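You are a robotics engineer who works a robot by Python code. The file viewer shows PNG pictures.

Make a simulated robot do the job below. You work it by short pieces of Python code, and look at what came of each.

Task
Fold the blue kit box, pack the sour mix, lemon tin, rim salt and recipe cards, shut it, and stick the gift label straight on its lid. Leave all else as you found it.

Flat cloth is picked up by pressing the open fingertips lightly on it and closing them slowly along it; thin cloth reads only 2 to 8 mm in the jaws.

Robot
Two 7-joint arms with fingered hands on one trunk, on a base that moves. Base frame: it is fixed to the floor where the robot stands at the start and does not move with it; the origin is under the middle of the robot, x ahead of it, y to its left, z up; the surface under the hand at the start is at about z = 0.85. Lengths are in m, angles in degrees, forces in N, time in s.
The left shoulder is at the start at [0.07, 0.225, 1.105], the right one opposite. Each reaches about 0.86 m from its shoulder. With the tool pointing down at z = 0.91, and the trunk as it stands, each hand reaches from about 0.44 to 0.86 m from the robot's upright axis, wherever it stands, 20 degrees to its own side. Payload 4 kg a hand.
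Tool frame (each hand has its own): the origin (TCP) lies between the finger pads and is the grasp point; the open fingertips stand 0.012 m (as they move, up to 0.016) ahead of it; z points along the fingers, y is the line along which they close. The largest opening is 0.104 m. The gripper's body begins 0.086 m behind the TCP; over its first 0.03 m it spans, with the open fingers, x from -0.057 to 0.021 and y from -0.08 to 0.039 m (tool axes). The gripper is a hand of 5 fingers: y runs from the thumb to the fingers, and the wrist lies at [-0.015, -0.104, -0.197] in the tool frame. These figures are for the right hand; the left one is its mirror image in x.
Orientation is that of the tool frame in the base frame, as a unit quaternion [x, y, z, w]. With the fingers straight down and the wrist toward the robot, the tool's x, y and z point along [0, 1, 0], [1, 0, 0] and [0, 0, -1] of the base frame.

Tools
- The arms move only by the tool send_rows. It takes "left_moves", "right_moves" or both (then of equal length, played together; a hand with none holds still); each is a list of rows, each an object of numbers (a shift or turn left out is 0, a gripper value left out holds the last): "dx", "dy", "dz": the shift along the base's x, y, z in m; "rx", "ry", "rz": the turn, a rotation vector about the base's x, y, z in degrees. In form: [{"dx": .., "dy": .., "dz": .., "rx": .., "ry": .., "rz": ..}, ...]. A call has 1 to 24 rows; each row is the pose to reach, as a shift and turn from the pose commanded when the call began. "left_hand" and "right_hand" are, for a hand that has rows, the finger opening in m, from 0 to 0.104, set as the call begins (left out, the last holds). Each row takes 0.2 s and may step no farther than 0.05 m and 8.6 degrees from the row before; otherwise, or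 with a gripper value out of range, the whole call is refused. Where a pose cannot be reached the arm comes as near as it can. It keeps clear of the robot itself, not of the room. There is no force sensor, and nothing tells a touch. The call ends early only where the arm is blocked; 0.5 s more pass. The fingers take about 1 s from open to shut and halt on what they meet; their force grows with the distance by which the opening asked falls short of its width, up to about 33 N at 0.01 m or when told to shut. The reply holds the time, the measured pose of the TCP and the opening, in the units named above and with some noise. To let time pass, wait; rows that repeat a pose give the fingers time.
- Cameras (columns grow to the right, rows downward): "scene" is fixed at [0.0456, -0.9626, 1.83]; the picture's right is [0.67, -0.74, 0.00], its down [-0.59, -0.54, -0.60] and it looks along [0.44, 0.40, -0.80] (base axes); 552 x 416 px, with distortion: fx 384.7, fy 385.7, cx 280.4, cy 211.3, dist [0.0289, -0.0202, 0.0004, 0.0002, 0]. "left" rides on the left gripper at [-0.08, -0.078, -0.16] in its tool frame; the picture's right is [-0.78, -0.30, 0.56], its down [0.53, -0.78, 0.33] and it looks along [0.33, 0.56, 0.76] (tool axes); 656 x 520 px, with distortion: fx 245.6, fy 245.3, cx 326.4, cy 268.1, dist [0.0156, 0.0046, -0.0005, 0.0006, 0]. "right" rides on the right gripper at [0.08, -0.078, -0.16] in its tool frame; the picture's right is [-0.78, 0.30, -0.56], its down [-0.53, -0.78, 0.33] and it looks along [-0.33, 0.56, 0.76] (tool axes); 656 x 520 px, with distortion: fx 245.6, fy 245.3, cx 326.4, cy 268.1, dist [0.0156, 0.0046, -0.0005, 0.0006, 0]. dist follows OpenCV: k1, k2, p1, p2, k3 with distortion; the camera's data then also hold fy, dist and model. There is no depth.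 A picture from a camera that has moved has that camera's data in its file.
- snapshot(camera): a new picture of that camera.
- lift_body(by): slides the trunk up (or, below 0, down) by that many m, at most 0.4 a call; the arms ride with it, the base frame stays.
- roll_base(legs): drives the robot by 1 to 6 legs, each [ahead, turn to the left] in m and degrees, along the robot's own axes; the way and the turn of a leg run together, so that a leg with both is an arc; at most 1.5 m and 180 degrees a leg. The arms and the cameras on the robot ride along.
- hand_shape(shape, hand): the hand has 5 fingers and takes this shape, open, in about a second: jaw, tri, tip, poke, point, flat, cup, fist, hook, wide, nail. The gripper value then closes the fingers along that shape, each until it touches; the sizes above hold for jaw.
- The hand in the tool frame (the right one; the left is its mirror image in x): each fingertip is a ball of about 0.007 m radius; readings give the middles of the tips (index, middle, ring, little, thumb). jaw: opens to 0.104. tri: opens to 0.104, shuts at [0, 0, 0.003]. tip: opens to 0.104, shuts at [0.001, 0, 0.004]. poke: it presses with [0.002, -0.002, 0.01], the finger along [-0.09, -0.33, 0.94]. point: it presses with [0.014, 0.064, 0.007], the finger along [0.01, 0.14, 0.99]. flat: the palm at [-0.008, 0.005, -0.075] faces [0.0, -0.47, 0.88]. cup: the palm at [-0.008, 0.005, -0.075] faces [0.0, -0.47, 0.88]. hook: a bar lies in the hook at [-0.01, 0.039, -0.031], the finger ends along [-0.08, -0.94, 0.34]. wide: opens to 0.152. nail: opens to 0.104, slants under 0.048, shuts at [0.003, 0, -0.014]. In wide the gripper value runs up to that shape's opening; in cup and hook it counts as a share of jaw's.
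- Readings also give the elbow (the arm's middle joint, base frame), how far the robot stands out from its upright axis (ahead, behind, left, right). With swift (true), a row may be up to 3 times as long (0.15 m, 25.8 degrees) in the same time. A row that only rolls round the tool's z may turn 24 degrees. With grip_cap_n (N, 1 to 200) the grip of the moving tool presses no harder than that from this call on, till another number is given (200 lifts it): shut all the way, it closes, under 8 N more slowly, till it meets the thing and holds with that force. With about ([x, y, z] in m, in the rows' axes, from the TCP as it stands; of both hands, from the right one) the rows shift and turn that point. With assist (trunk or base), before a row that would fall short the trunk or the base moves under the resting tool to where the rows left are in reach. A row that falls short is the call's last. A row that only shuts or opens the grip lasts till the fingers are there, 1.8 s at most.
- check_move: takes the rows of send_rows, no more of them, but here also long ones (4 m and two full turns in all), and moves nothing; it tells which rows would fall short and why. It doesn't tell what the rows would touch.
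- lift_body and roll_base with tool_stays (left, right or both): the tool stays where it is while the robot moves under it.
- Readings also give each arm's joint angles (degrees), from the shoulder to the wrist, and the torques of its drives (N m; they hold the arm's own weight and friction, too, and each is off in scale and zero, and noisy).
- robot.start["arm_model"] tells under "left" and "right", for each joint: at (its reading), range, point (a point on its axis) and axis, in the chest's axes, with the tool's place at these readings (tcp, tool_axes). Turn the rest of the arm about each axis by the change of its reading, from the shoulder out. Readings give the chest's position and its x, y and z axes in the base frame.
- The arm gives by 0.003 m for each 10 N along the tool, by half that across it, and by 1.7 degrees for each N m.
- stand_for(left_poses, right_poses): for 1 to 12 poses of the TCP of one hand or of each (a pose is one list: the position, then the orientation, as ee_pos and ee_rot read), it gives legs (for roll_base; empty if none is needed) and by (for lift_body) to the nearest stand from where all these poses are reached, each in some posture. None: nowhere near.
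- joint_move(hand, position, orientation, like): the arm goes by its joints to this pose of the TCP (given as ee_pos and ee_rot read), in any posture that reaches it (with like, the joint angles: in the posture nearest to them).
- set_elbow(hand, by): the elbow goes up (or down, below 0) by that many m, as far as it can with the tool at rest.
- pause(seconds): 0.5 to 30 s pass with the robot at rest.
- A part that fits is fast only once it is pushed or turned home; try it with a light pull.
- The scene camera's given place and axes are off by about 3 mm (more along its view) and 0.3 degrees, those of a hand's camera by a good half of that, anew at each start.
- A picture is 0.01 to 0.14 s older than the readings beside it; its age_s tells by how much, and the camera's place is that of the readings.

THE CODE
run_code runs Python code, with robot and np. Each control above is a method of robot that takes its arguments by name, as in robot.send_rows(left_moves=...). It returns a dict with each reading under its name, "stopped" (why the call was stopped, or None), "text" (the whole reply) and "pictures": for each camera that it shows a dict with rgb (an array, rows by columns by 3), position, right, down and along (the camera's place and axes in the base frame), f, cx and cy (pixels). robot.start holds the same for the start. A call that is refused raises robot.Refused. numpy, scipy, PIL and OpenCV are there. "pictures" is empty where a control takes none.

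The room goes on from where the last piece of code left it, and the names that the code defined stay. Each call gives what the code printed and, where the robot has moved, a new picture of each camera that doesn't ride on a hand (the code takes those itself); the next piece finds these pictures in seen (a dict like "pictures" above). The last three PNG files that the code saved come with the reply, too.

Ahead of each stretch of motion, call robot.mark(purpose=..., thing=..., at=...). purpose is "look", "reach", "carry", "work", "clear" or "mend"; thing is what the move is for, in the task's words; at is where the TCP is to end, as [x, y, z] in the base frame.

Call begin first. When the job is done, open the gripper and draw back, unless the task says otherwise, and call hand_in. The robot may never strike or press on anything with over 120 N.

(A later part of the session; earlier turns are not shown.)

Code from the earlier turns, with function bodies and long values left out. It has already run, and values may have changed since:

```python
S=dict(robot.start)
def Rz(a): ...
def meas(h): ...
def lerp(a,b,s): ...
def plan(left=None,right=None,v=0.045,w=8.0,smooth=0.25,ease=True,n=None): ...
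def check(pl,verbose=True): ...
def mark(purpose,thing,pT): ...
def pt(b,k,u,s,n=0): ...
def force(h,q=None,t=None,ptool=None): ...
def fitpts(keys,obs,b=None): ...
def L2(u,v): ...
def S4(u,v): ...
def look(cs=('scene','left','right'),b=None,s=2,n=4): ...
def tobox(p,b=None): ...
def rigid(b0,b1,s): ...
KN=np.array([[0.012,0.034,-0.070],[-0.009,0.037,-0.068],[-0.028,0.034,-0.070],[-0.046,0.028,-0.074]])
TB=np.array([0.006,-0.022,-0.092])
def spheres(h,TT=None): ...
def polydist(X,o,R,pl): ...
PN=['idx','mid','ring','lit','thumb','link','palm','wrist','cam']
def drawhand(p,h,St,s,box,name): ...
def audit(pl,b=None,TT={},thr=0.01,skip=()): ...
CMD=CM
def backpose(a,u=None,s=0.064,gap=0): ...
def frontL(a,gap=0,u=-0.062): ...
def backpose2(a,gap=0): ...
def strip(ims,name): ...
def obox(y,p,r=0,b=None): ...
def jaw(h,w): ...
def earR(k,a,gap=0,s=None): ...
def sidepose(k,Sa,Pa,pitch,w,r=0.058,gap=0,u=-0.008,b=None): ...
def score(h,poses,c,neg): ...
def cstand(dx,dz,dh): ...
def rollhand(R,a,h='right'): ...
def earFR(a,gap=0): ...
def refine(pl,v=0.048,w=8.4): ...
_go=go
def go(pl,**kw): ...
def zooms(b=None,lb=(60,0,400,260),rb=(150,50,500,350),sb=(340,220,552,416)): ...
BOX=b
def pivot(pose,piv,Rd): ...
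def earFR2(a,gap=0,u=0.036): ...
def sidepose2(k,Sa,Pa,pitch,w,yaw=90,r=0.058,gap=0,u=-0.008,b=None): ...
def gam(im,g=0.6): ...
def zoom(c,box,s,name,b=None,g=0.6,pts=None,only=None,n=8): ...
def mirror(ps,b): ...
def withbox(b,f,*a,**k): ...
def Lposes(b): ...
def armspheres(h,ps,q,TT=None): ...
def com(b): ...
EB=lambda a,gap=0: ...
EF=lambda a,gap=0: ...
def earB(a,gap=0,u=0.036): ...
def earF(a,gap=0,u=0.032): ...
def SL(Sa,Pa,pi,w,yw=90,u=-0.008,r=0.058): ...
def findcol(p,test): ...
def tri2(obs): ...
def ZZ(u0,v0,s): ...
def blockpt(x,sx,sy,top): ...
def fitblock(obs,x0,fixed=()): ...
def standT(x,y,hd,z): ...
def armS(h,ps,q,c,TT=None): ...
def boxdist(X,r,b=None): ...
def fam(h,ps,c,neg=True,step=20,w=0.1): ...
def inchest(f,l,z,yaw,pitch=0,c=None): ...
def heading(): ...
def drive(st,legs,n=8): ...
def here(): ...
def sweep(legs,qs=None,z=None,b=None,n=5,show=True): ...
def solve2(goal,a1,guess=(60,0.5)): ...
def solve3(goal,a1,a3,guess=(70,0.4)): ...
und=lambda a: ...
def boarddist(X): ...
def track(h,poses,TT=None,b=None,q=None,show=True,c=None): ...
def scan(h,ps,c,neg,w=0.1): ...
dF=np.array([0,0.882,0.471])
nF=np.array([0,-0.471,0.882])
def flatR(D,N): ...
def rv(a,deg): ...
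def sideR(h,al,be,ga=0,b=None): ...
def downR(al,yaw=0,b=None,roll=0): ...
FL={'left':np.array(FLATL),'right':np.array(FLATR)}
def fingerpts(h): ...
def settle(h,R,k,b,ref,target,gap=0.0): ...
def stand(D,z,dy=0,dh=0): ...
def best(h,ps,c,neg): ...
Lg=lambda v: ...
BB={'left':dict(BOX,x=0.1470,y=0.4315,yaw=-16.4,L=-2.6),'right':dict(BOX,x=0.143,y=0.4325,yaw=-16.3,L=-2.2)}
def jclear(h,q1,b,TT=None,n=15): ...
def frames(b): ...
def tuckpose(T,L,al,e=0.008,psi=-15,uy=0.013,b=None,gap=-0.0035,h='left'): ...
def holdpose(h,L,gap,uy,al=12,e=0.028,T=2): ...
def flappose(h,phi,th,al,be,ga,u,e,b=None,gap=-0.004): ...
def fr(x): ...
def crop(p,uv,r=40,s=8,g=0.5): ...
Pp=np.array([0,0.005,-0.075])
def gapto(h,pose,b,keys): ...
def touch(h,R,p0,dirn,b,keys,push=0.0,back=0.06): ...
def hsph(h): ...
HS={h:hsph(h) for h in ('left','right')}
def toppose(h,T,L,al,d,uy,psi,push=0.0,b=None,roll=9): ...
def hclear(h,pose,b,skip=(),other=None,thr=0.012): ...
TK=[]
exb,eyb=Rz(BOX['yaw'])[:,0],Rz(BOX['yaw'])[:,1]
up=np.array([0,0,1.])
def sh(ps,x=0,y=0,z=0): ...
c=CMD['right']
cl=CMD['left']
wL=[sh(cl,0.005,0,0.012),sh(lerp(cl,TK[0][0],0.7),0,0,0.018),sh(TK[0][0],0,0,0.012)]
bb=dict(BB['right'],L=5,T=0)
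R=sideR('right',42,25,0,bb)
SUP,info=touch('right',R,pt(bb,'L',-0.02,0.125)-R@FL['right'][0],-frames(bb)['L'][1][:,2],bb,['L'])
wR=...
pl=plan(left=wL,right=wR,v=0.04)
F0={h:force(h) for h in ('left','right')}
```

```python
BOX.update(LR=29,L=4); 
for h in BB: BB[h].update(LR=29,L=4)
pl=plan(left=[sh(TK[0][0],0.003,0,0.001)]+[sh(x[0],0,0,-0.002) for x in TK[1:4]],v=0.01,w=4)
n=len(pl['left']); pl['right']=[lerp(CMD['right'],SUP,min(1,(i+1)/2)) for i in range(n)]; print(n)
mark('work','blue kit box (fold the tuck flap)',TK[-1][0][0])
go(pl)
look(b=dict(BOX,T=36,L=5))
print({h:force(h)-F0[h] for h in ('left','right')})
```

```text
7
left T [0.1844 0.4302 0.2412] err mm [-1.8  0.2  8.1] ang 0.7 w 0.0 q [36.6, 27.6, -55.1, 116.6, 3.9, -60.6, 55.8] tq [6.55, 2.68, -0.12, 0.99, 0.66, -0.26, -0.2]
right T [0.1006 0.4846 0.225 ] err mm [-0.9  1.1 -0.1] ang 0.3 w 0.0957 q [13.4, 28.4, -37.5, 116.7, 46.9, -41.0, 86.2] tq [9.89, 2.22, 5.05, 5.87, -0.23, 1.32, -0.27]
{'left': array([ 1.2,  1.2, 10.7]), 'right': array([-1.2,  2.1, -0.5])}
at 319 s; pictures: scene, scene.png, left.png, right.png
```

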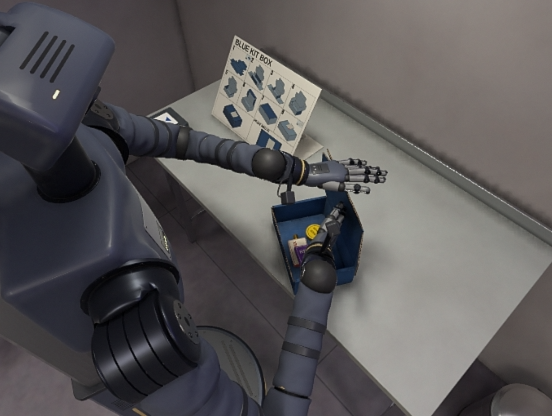

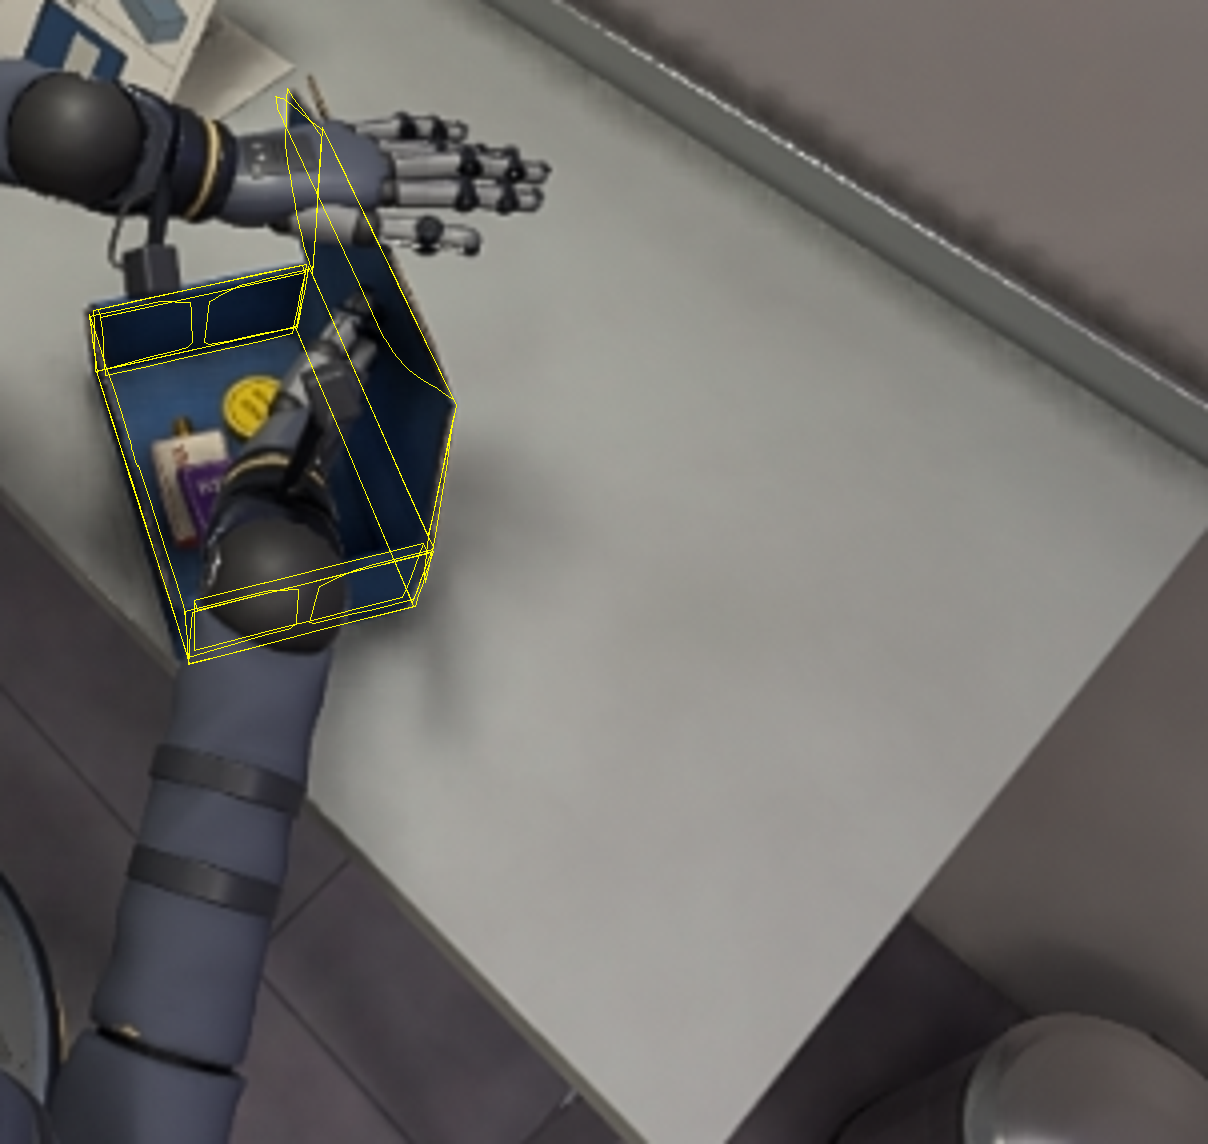

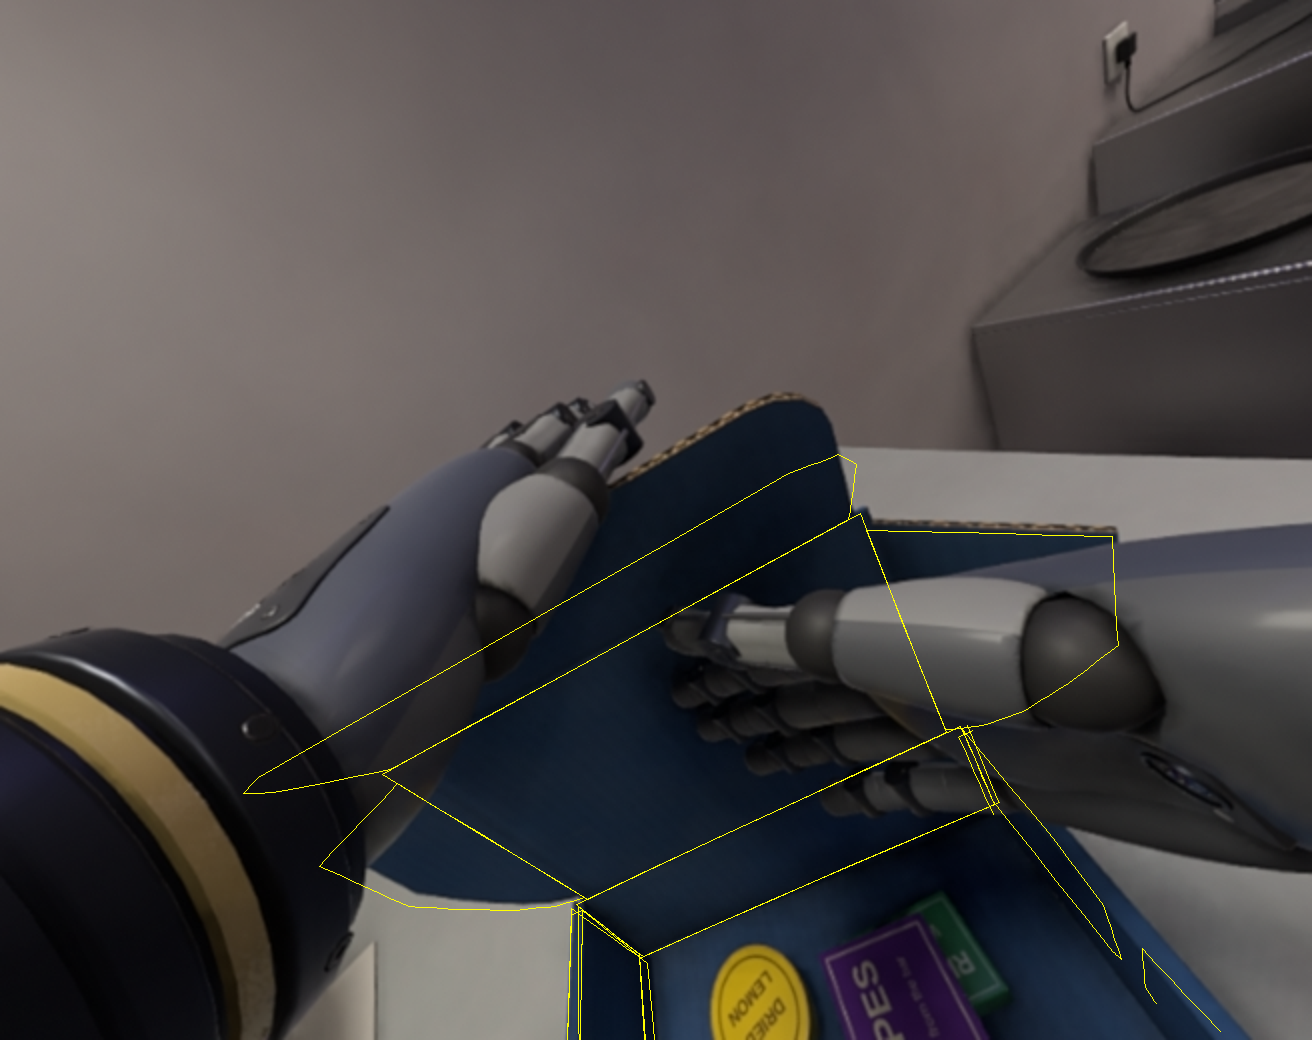

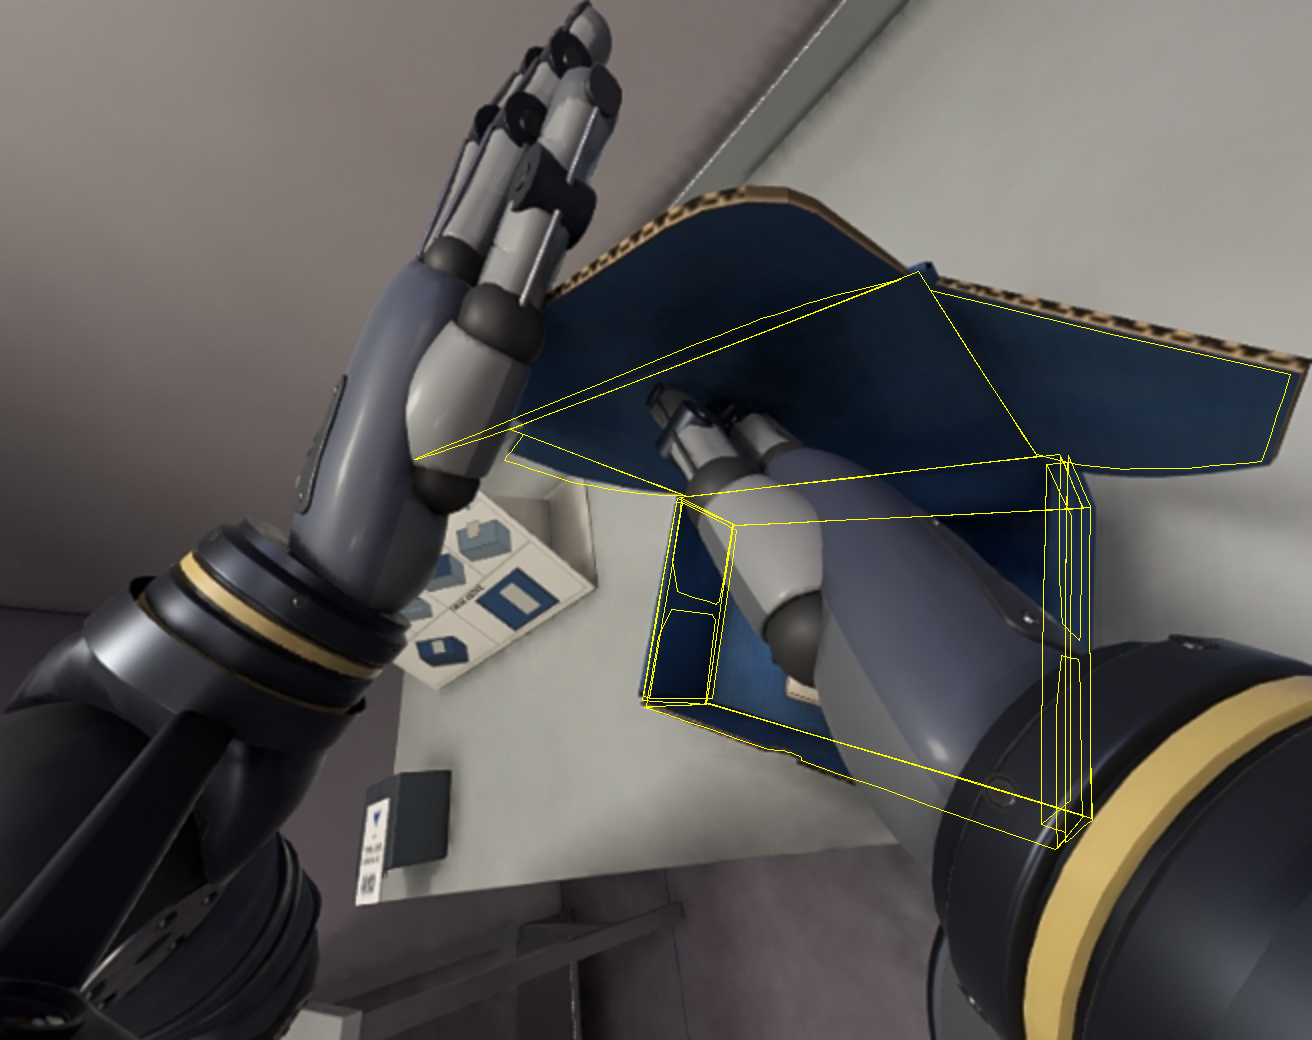

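```python
def edge_d(h,bb):
    p,R=meas(h); e=pt(bb,'T',0,0.069); ex=frames(bb)['T'][1][:,0]
    t=R.T@(e-p); a=R.T@ex; out=[]
    for x in (-0.02,0.0,0.04):
        x=x if h=='left' else -x; k=(x-t[0])/a[0]; q=t+a*k; out.append((round(float((q-Pp)@dF),3),round(float((q-Pp)@nF),4)))
    return out
bt=fitpts(['T','L'],[('right','L',-0.1145,0.16,L2(927,263)),('right','T',-0.104,0.0635,L2(775,190)),('left','T',-0.104,0.0635,L2(812,402))],dict(BB['right'],T=15))
print(edge_d('left',dict(BB['left'],T=bt['T'],L=bt['L'])))
TK=[]
for T,L,al,d in [(26,4,0,0.008),(38,3,-2,0.005),(52,2,-4,0.002),(66,1,-5,-0.002),(78,1,-5,-0.006),(88,1,-4,-0.01)]:
    ps,bb,info=toppose('left',T,L,al,d,0.0,-8); TK.append((ps,bb)); print(T,np.round(tobox(ps[0]),3),info,gapto('left',ps,bb,['L']))
print(np.round(tobox(CMD['left'][0]),3))
def flap2(h,phi,al,be,ga,u,s,L=1,T=95,push=0.003,b=None):
    k='LR' if h=='right' else 'LL'; bb=dict(b or BB[h]); bb.update({k:phi,'L':L,'T':T})
    R=sideR(h,al,be,ga,bb); n=frames(bb)[k][1][:,2]
    ps,info=touch(h,R,pt(bb,k,u,s)-R@FL[h][0],n,bb,[k],push,back=0.04); return ps,bb,info
FS=[(29,48,20,0.046),(42,44,20,0.048),(56,39,19,0.05),(70,34,18,0.052),(84,30,17,0.053),(98,28,16,0.053),(112,28,16,0.053),(125,29,16,0.053),(138,31,16,0.053)]
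FR=[]
for phi,al,be,s in FS:
    ps,bb,info=flap2('right',phi,al,be,0,0.092,s); FR.append((ps,bb)); print(phi,np.round(tobox(ps[0]),3),info,hclear('right',ps,bb,skip=('LR',),other=TK[-1][0],thr=0.025))
track('right',[x[0] for x in FR],FL['right'],[x[1] for x in FR]); pass
```

```text
{'T': 20.1, 'L': 3.7} [ -0.8  -3.4 -11.2   2.7  -6.    0. ]
[(0.015, 0.0077), (0.013, 0.0046), (0.007, -0.0016)]
26 [ 0.064 -0.025  0.241] ('T', 'palm', 'd 0.005 x 0.040', [0.03, 0.084, -0.009]) (np.float64(0.05753392768428576), 'L', np.int64(75))
38 [ 0.061 -0.026  0.235] ('T', 'palm', 'd -0.000 x 0.040', [0.031, 0.083, -0.01]) (np.float64(0.05070444203311135), 'L', np.int64(77))
52 [ 0.057 -0.026  0.226] ('T', 'thumb', 'd 0.000 x -0.019', [-0.03, 0.082, -0.006]) (np.float64(0.042329521991709786), 'L', np.int64(79))
66 [ 0.057 -0.027  0.215] ('T', 'thumb', 'd 0.000 x -0.019', [-0.03, 0.078, -0.012]) (np.float64(0.031061924088561645), 'L', np.int64(80))
78 [ 0.056 -0.027  0.202] ('T', 'thumb', 'd -0.003 x -0.017', [-0.029, 0.075, -0.014]) (np.float64(0.017891080089741607), 'L', np.int64(79))
88 [ 0.058 -0.028  0.189] ('T', 'thumb', 'd -0.007 x -0.016', [-0.027, 0.071, -0.015]) (np.float64(0.005492127842568579), 'L', np.int64(78))
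[ 0.071 -0.029  0.233]
29 [-0.029 -0.169  0.187] ('LR', 'idx', 'd 0.079 x 0.012', [0.101, 0.07, -0.009]) {'hand': ('idx', 'thumb', 121)}
42 [-0.042 -0.157  0.187] ('LR', 'idx', 'd 0.104 x 0.012', [0.092, 0.048, -0.008]) {'hand': ('idx', 'thumb', 119)}
56 [-0.052 -0.142  0.186] ('LR', 'mid', 'd 0.115 x -0.010', [0.068, 0.046, -0.008]) {'hand': ('idx', 'thumb', 116)}
70 [-0.06  -0.125  0.184] ('LR', 'mid', 'd 0.115 x -0.010', [0.068, 0.048, -0.008]) {'hand': ('idx', 'thumb', 112)}
84 [-0.064 -0.107  0.183] ('LR', 'mid', 'd 0.115 x -0.010', [0.068, 0.048, -0.008]) {'hand': ('thumb', 'thumb', 104)}
98 [-0.065 -0.092  0.182] ('LR', 'mid', 'd 0.115 x -0.010', [0.068, 0.049, -0.008]) {'hand': ('thumb', 'thumb', 94)}
112 [-0.064 -0.08   0.182] ('LR', 'mid', 'd 0.115 x -0.010', [0.068, 0.049, -0.008]) {'hand': ('thumb', 'thumb', 83)}
125 [-0.061 -0.07   0.182] ('LR', 'mid', 'd 0.115 x -0.010', [0.068, 0.051, -0.008]) {'T': ('thumb', 21), 'hand': ('thumb', 'thumb', 74)}
138 [-0.056 -0.064  0.182] ('LR', 'mid', 'd 0.115 x -0.010', [0.068, 0.052, -0.008]) {'T': ('thumb', 16), 'hand': ('thumb', 'thumb', 65)}
right 0 [0.033 0.35  0.187] [ -7  33  -8 110  92 -50  33] e 0.0 0.0 elbow [-0.4   0.16  0.22] board 0.483(-60) wall 0.532 arm-box LR 0.187
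right 1 [0.027 0.367 0.187] [-11  31  -9 115  85 -45  39] e 0.0 0.0 elbow [-0.42  0.18  0.22] board 0.478(-60) wall 0.540 arm-box LR 0.190
right 2 [0.025 0.385 0.186] [-15  27  -9 119  76 -41  43] e 0.0 0.0 elbow [-0.43  0.2   0.21] board 0.471(-60) wall 0.546 arm-box LR 0.194
right 3 [0.026 0.404 0.184] [-18  21 -10 122  66 -38  47] e 0.0 0.0 elbow [-0.45  0.24  0.2 ] board 0.462(-60) wall 0.549 arm-box LR 0.199
right 4 [0.031 0.421 0.183] [-21  15 -11 123  57 -36  49] e 0.0 0.0 elbow [-0.45  0.28  0.19] board 0.451(-60) wall 0.548 arm-box SR 0.191
right 5 [0.037 0.435 0.182] [-21  11 -12 122  53 -34  49] e 0.0 0.0 elbow [-0.45  0.3   0.19] board 0.440(-60) wall 0.544 arm-box SR 0.178
right 6 [0.043 0.445 0.182] [-20   9 -13 122  50 -35  49] e 0.0 0.0 elbow [-0.45  0.31  0.19] board 0.428(-60) wall 0.537 arm-box SR 0.169
right 7 [0.05  0.452 0.182] [-19   8 -14 120  50 -36  49] e 0.0 0.0 elbow [-0.44  0.31  0.18] board 0.417(-60) wall 0.529 arm-box SR 0.162
right 8 [0.058 0.456 0.182] [-16   9 -15 119  52 -37  49] e 0.0 0.0 elbow [-0.42  0.3   0.18] board 0.408(-60) wall 0.519 arm-box SR 0.156
at 319 s; pictures: none, as the robot has not moved
```

```python
TK=[]
for T,L,al,d,ro in [(26,4,0,0.010,9),(38,3,-2,0.006,9),(52,2,-4,0.002,8),(66,1,-5,-0.002,7),(78,1,-5,-0.006,6),(88,1,-4,-0.01,5)]:
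    ps,bb,info=toppose('left',T,L,al,d,0.0,-8,roll=ro); TK.append((ps,bb))
gl=gapto('left',TK[-1][0],TK[-1][1],['L']); print(gl,PN[int(HS['left'][gl[2],4])])
dz=[0.008,0.007,0.006,0.005,0.004,0.004]
wL=[sh(x[0],0,0,-z) for x,z in zip(TK,dz)]+[sh(TK[-1][0],0,0,-gl[0]-0.008),sh(TK[-1][0],0,0,-gl[0]-0.016)]
f0=FR[0][0]; print(np.round(tobox(f0[0]),3),np.round(tobox(SUP[0]),3))
preR=sh(f0,0.004,-0.012)
wR=[SUP,SUP,sh(SUP,-0.02,-0.02,-0.012),(sh(SUP,-0.05,-0.05,-0.028)[0],lerp(SUP,f0,0.3)[1]),(sh(f0,-0.066,0.052,0.002)[0],lerp(SUP,f0,0.6)[1]),sh(f0,-0.066,0.005),sh(f0,-0.05,-0.032),sh(f0,-0.018,-0.03),preR]
wL.append(wL[-1])
pl={'left':wL,'right':wR}
Ts=[26,38,52,66,78,88,95,100,100]
for i in range(len(wL)): print(i,hclear('right',wR[i],dict(BB['right'],T=Ts[i],L=3,LR=29),other=wL[i],thr=0.015))
for a,b_ in zip(wR[4:-1],wR[5:]): print(hclear('right',lerp(a,b_,0.5),dict(BB['right'],T=95,L=3,LR=29),thr=0.02))
print(len(refine(pl)['left']),check(refine(pl),False)['text'][:40])
```

```text
(np.float64(0.010113562890013403), 'L', np.int64(78)) lit
[-0.029 -0.169  0.187] [-0.029 -0.019  0.225]
0 {'L': ('mid', 4), 'hand': ('thumb', 'thumb', 38)}
1 {'L': ('mid', 4), 'T': ('thumb', 10), 'hand': ('thumb', 'thumb', 33)}
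2 {'hand': ('thumb', 'thumb', 41)}
3 {'hand': ('thumb', 'thumb', 64)}
4 {'hand': ('thumb', 'thumb', 101)}
5 {'hand': ('idx', 'thumb', 129)}
6 {'hand': ('idx', 'thumb', 145)}
7 {'LR': ('mid', 4), 'hand': ('idx', 'thumb', 131)}
8 {'LR': ('mid', 10), 'hand': ('idx', 'thumb', 114)}
{}
{}
{'LR': ('mid', 8)}
{'LR': ('mid', 6)}
10 every row is in reach
left fingertips at
at 319 s; pictures: scene
```

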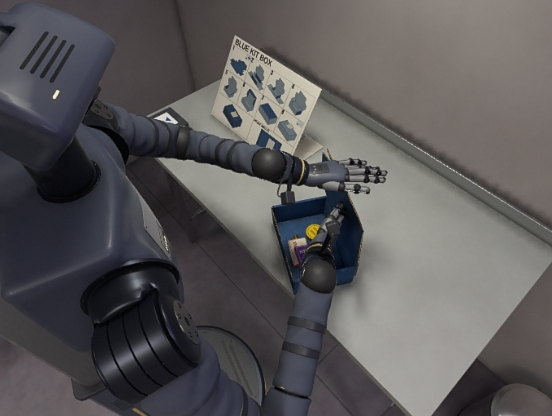

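```python
TK[-2]=toppose('left',78,1,-3.5,-0.006,0.0,-8,roll=6)[:2]; TK[-1]=toppose('left',88,1,-1.5,-0.01,0.0,-8,roll=5)[:2]
gl=gapto('left',TK[-1][0],TK[-1][1],['L']); print(gl)
wL=[sh(x[0],0,0,-z) for x,z in zip(TK,dz)]+[sh(TK[-1][0],0,0,-gl[0]-z) for z in (0.005,0.009,0.011)]
wR[6]=sh(f0,-0.052,-0.038); wR[7]=sh(f0,-0.016,-0.04); wR[8]=preR=sh(f0,0.006,-0.014)
mark('work','blue kit box (fold the tuck flap)',wL[-1][0])
go({'left':wL,'right':wR})
look(b=dict(BOX,T=98,L=1))
print({h:force(h)-F0[h] for h in ('left','right')})
```

```text
(np.float64(0.0071031179662406204), 'L', np.int64(78))
left T [0.1739 0.4424 0.1762] err mm [-1.5  1.   6.2] ang 1.0 w 0.0 q [28.0, 28.5, -57.7, 113.5, -10.1, -53.1, 58.4] tq [7.47, 3.27, 1.39, 1.81, 0.37, 0.08, 0.11]
right T [0.0323 0.3357 0.1876] err mm [-0.2  0.7  0.9] ang 0.1 w 0.0002 q [4.2, 56.0, -32.7, 109.1, 119.4, -27.7, 20.8] tq [6.57, 8.23, 5.66, 5.17, 0.3, 0.3, -0.17]
{'left': array([0., 1., 8.]), 'right': array([-0.7, -1.1,  0.7])}
at 322 s; pictures: scene, scene.png, left.png, right.png
```

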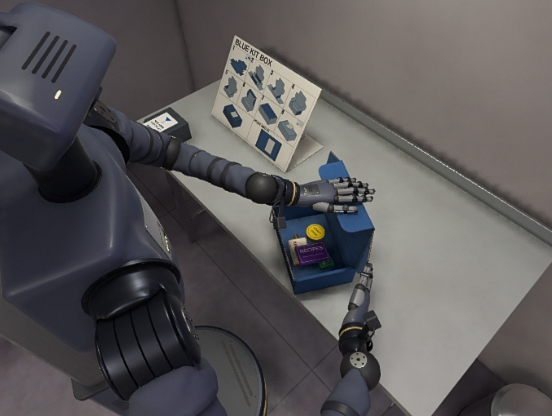

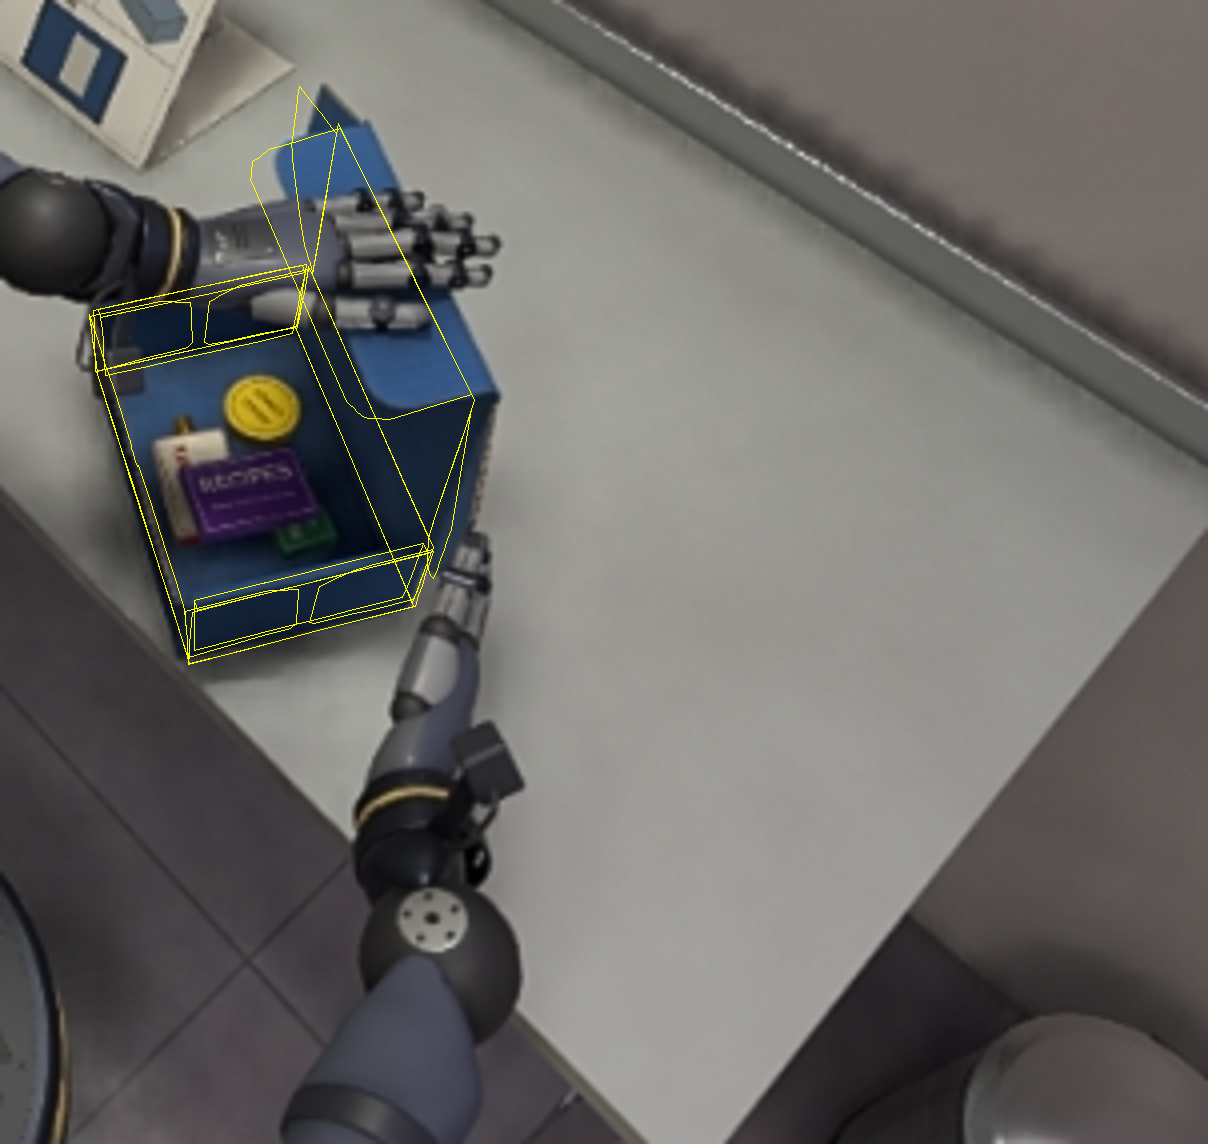

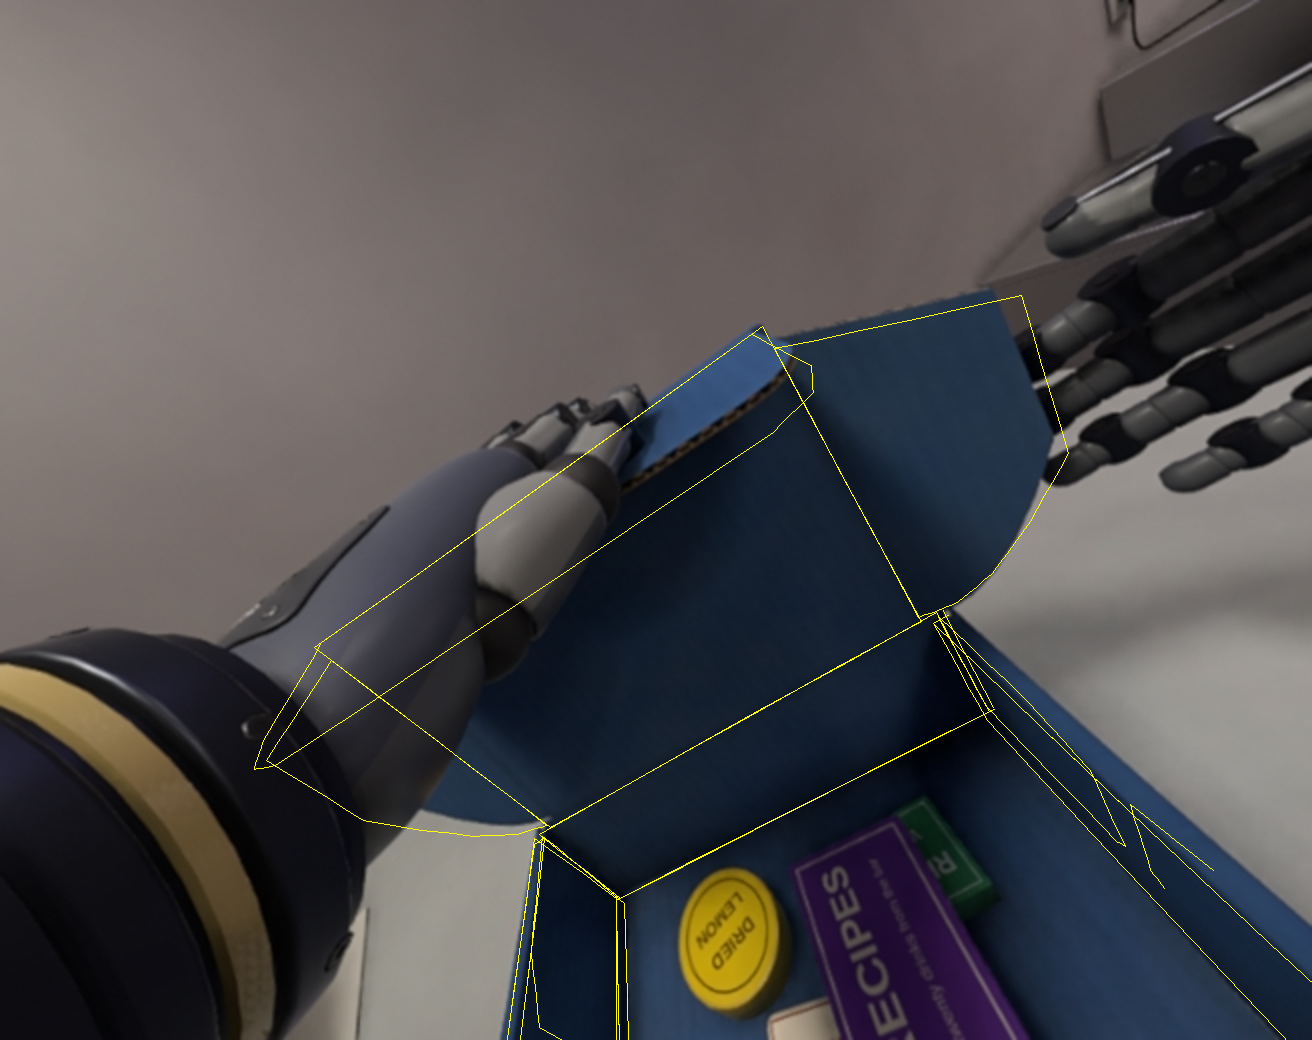

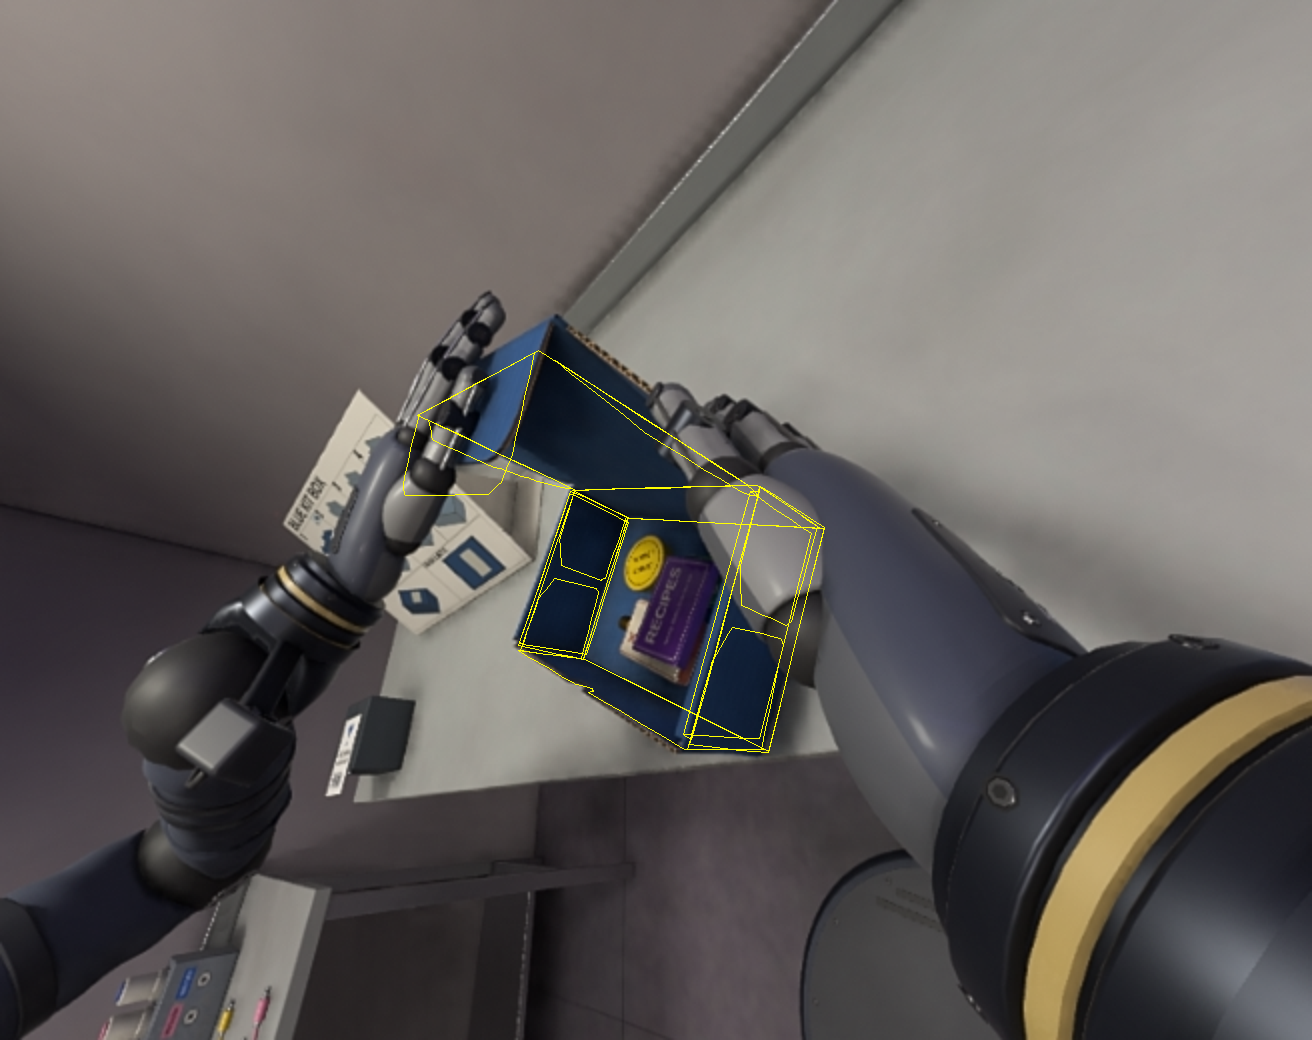

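```python
bt=fitpts(['L','LR'],[('left','L',-0.1145,0.16,L2(760,325)),('left','LR',0.129,0.069,L2(993,292)),('left','LR',0.07,0.069,L2(1052,432)),('scene','L',-0.1145,0.16,S4(497,392)),('scene','L',0.1145,0.16,S4(368,123)),('right','L',-0.1145,0.16,L2(557,316))],dict(BB['left'],T=100,L=-5))
bt['T']=100
zoom('left',(280,130,560,330),5,'left.png',bt,only=('L','T','LR'))
zoom('right',(190,130,370,290),7,'right.png',dict(BB['right'],L=bt['L'],T=100,LR=bt['LR']),only=('L','T','LR'))
print(edge_d('left',bt), gapto('left',meas('left'),bt,['L']), gapto('right',meas('right'),dict(BB['right'],L=bt['L'],LR=bt['LR']),['LR']))
print(np.round((np.array(S['left_fingertips'])-FL['left'])@nF*1000,1))
```

```text
{'L': -4.3, 'LR': 27.2} [-4.2  1.2 -3.1 -1.7 -2.6  3.8  0.5  0.9 -2.3 -0.8 -3.2  3.1]
[(0.013, 0.0107), (0.01, 0.009), (0.004, 0.0056)] (np.float64(-0.005341230275159648), 'L', np.int64(84)) (np.float64(-0.0001344408867864173), 'LR', np.int64(18))
[-3.  -2.   0.5 -2.9 -0.8]
at 322 s; pictures: left.png, right.png
```

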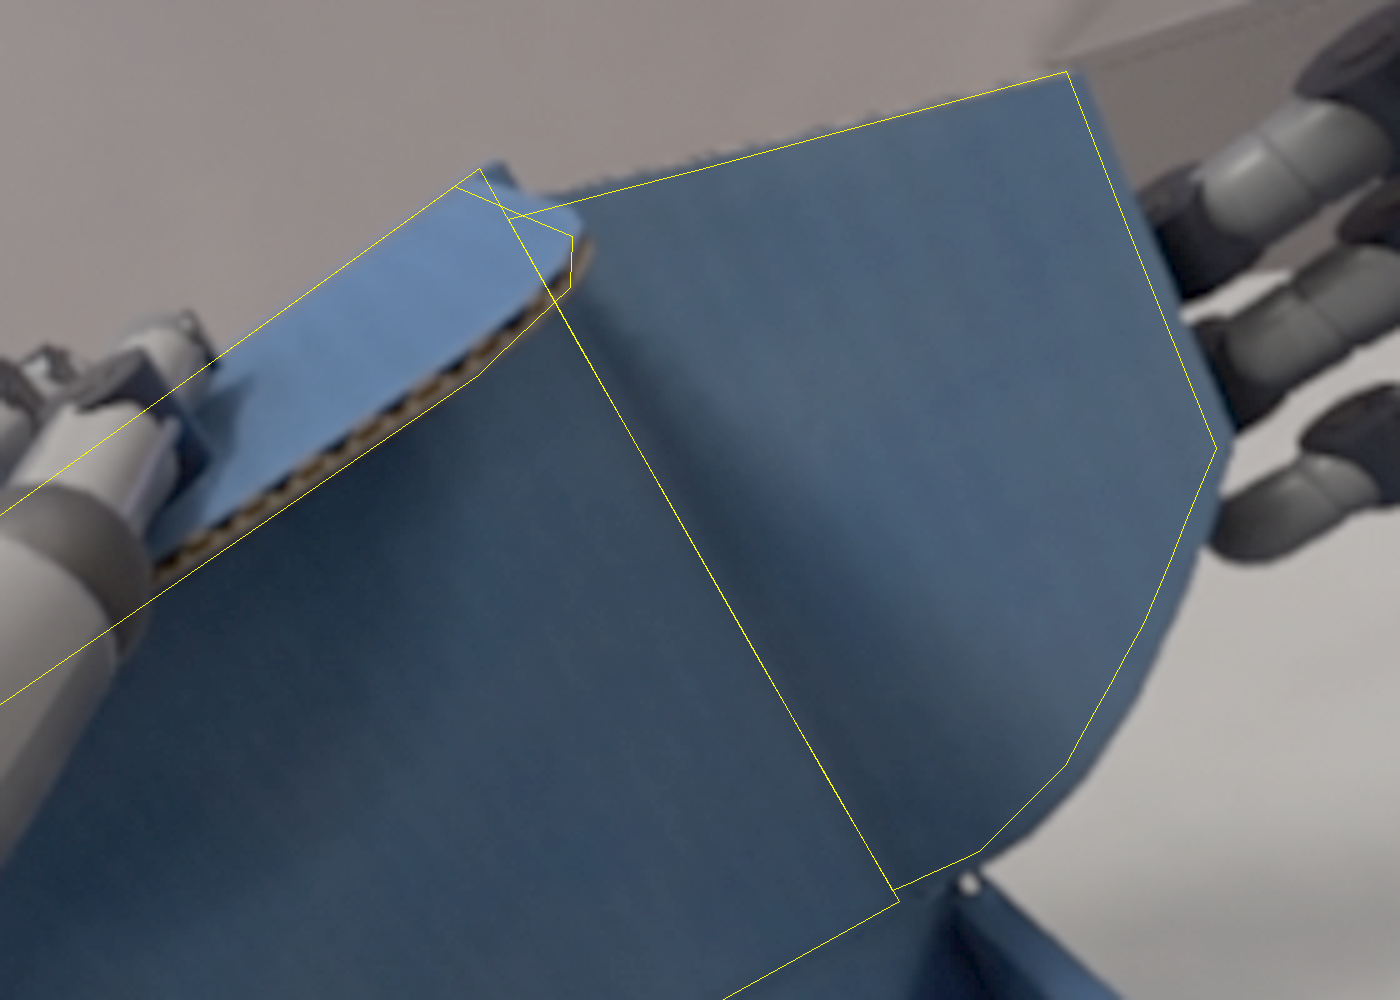

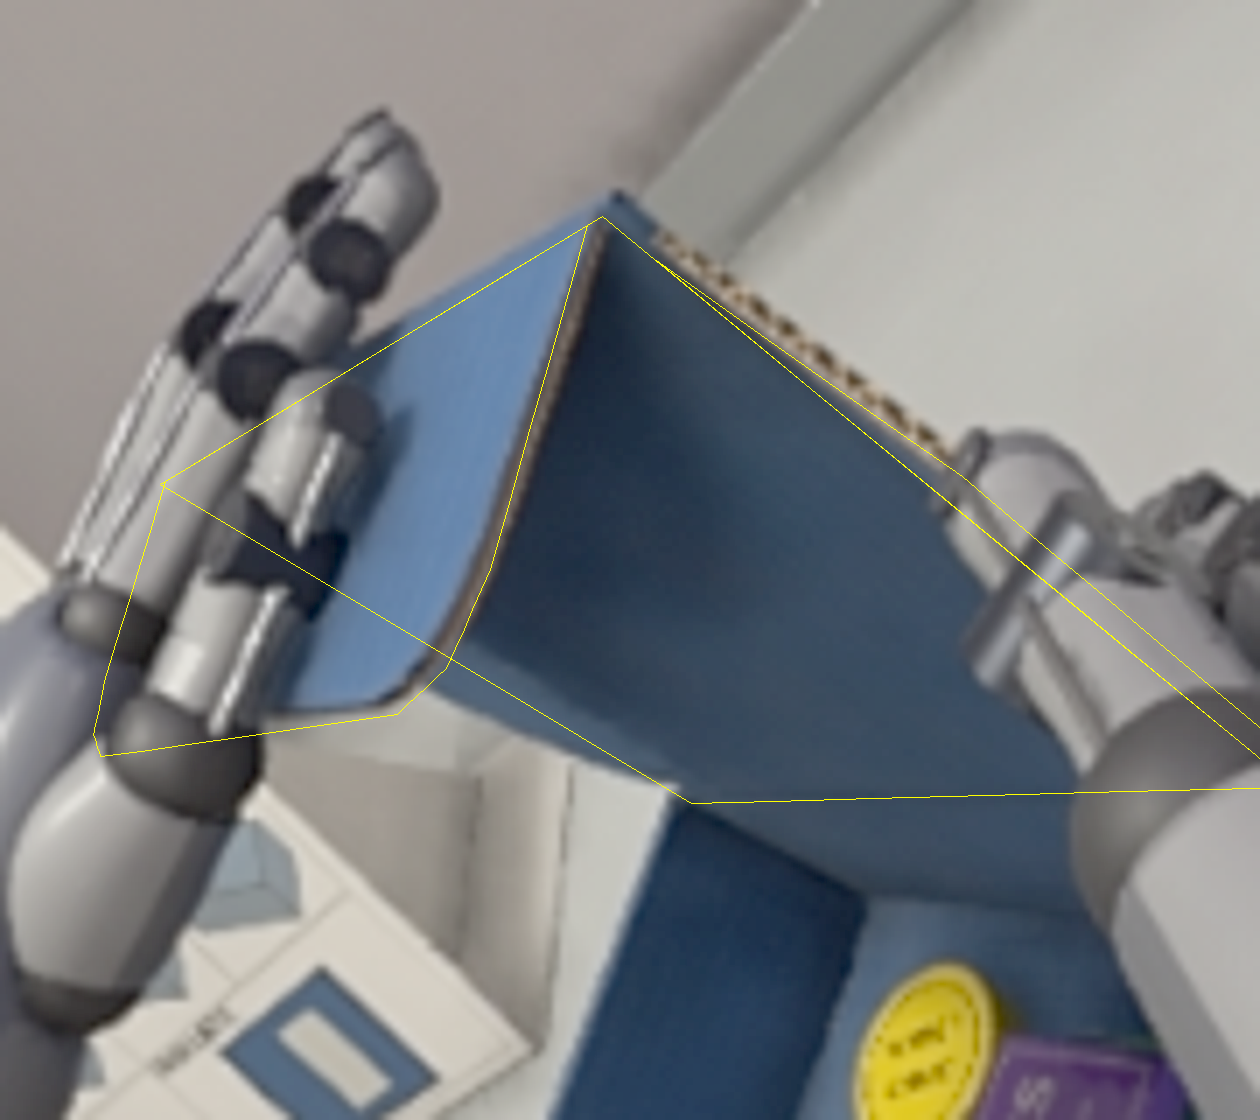

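```python
cr=pt(dict(BB['left'],L=-4.5),'L',0,0.16)
hl=sh(pivot(CMD['left'],cr,rv(eyb,2.0)),-0.007,0,-0.013)
FR=[flap2('right',phi,al,be,0,0.094,s,L=-2,T=102)[:2] for phi,al,be,s in FS]
pr=plan(right=[x[0] for x in FR[:5]],v=0.02,w=6)['right']
pl={'left':[lerp(CMD['left'],hl,0.55),hl]+[hl]*len(pr),'right':[CMD['right'],lerp(CMD['right'],FR[0][0],0.4)]+pr}
print(len(pl['left']))
mark('work','blue kit box (hold the lid, fold the right flap)',FR[-1][0][0])
_go(pl)
look(cs=('scene',),b=dict(BOX,T=102,L=-2,LR=84))
print({h:force(h)-F0[h] for h in ('left','right')})
zoom('left',(200,100,656,520),3,'left.png',dict(BOX,T=102,L=-2,LR=84),only=('L','T','LR','B'))
zoom('right',(150,100,450,400),4,'right.png',None)
```

```text
8
left T [0.1663 0.4458 0.1719] err mm [-0.7  0.1 13.3] ang 2.9 w 0.0957 q [28.0, 29.5, -58.9, 114.6, -10.5, -54.1, 58.8] tq [1.4, 3.19, -3.01, -1.5, 2.53, -1.17, 0.48]
right T [0.0322 0.4163 0.1892] err mm [-3.  -2.7  1.5] ang 0.7 w 0.096 q [36.9, 58.1, -89.6, 123.6, 128.0, 30.2, 18.5] tq [7.69, 2.99, 4.06, 6.33, -0.7, -0.41, -0.27]
{'left': array([ 3.4,  2. , 19.9]), 'right': array([-0.6, -4.8,  0.6])}
at 325 s; pictures: scene, scene.png, left.png, right.png
```

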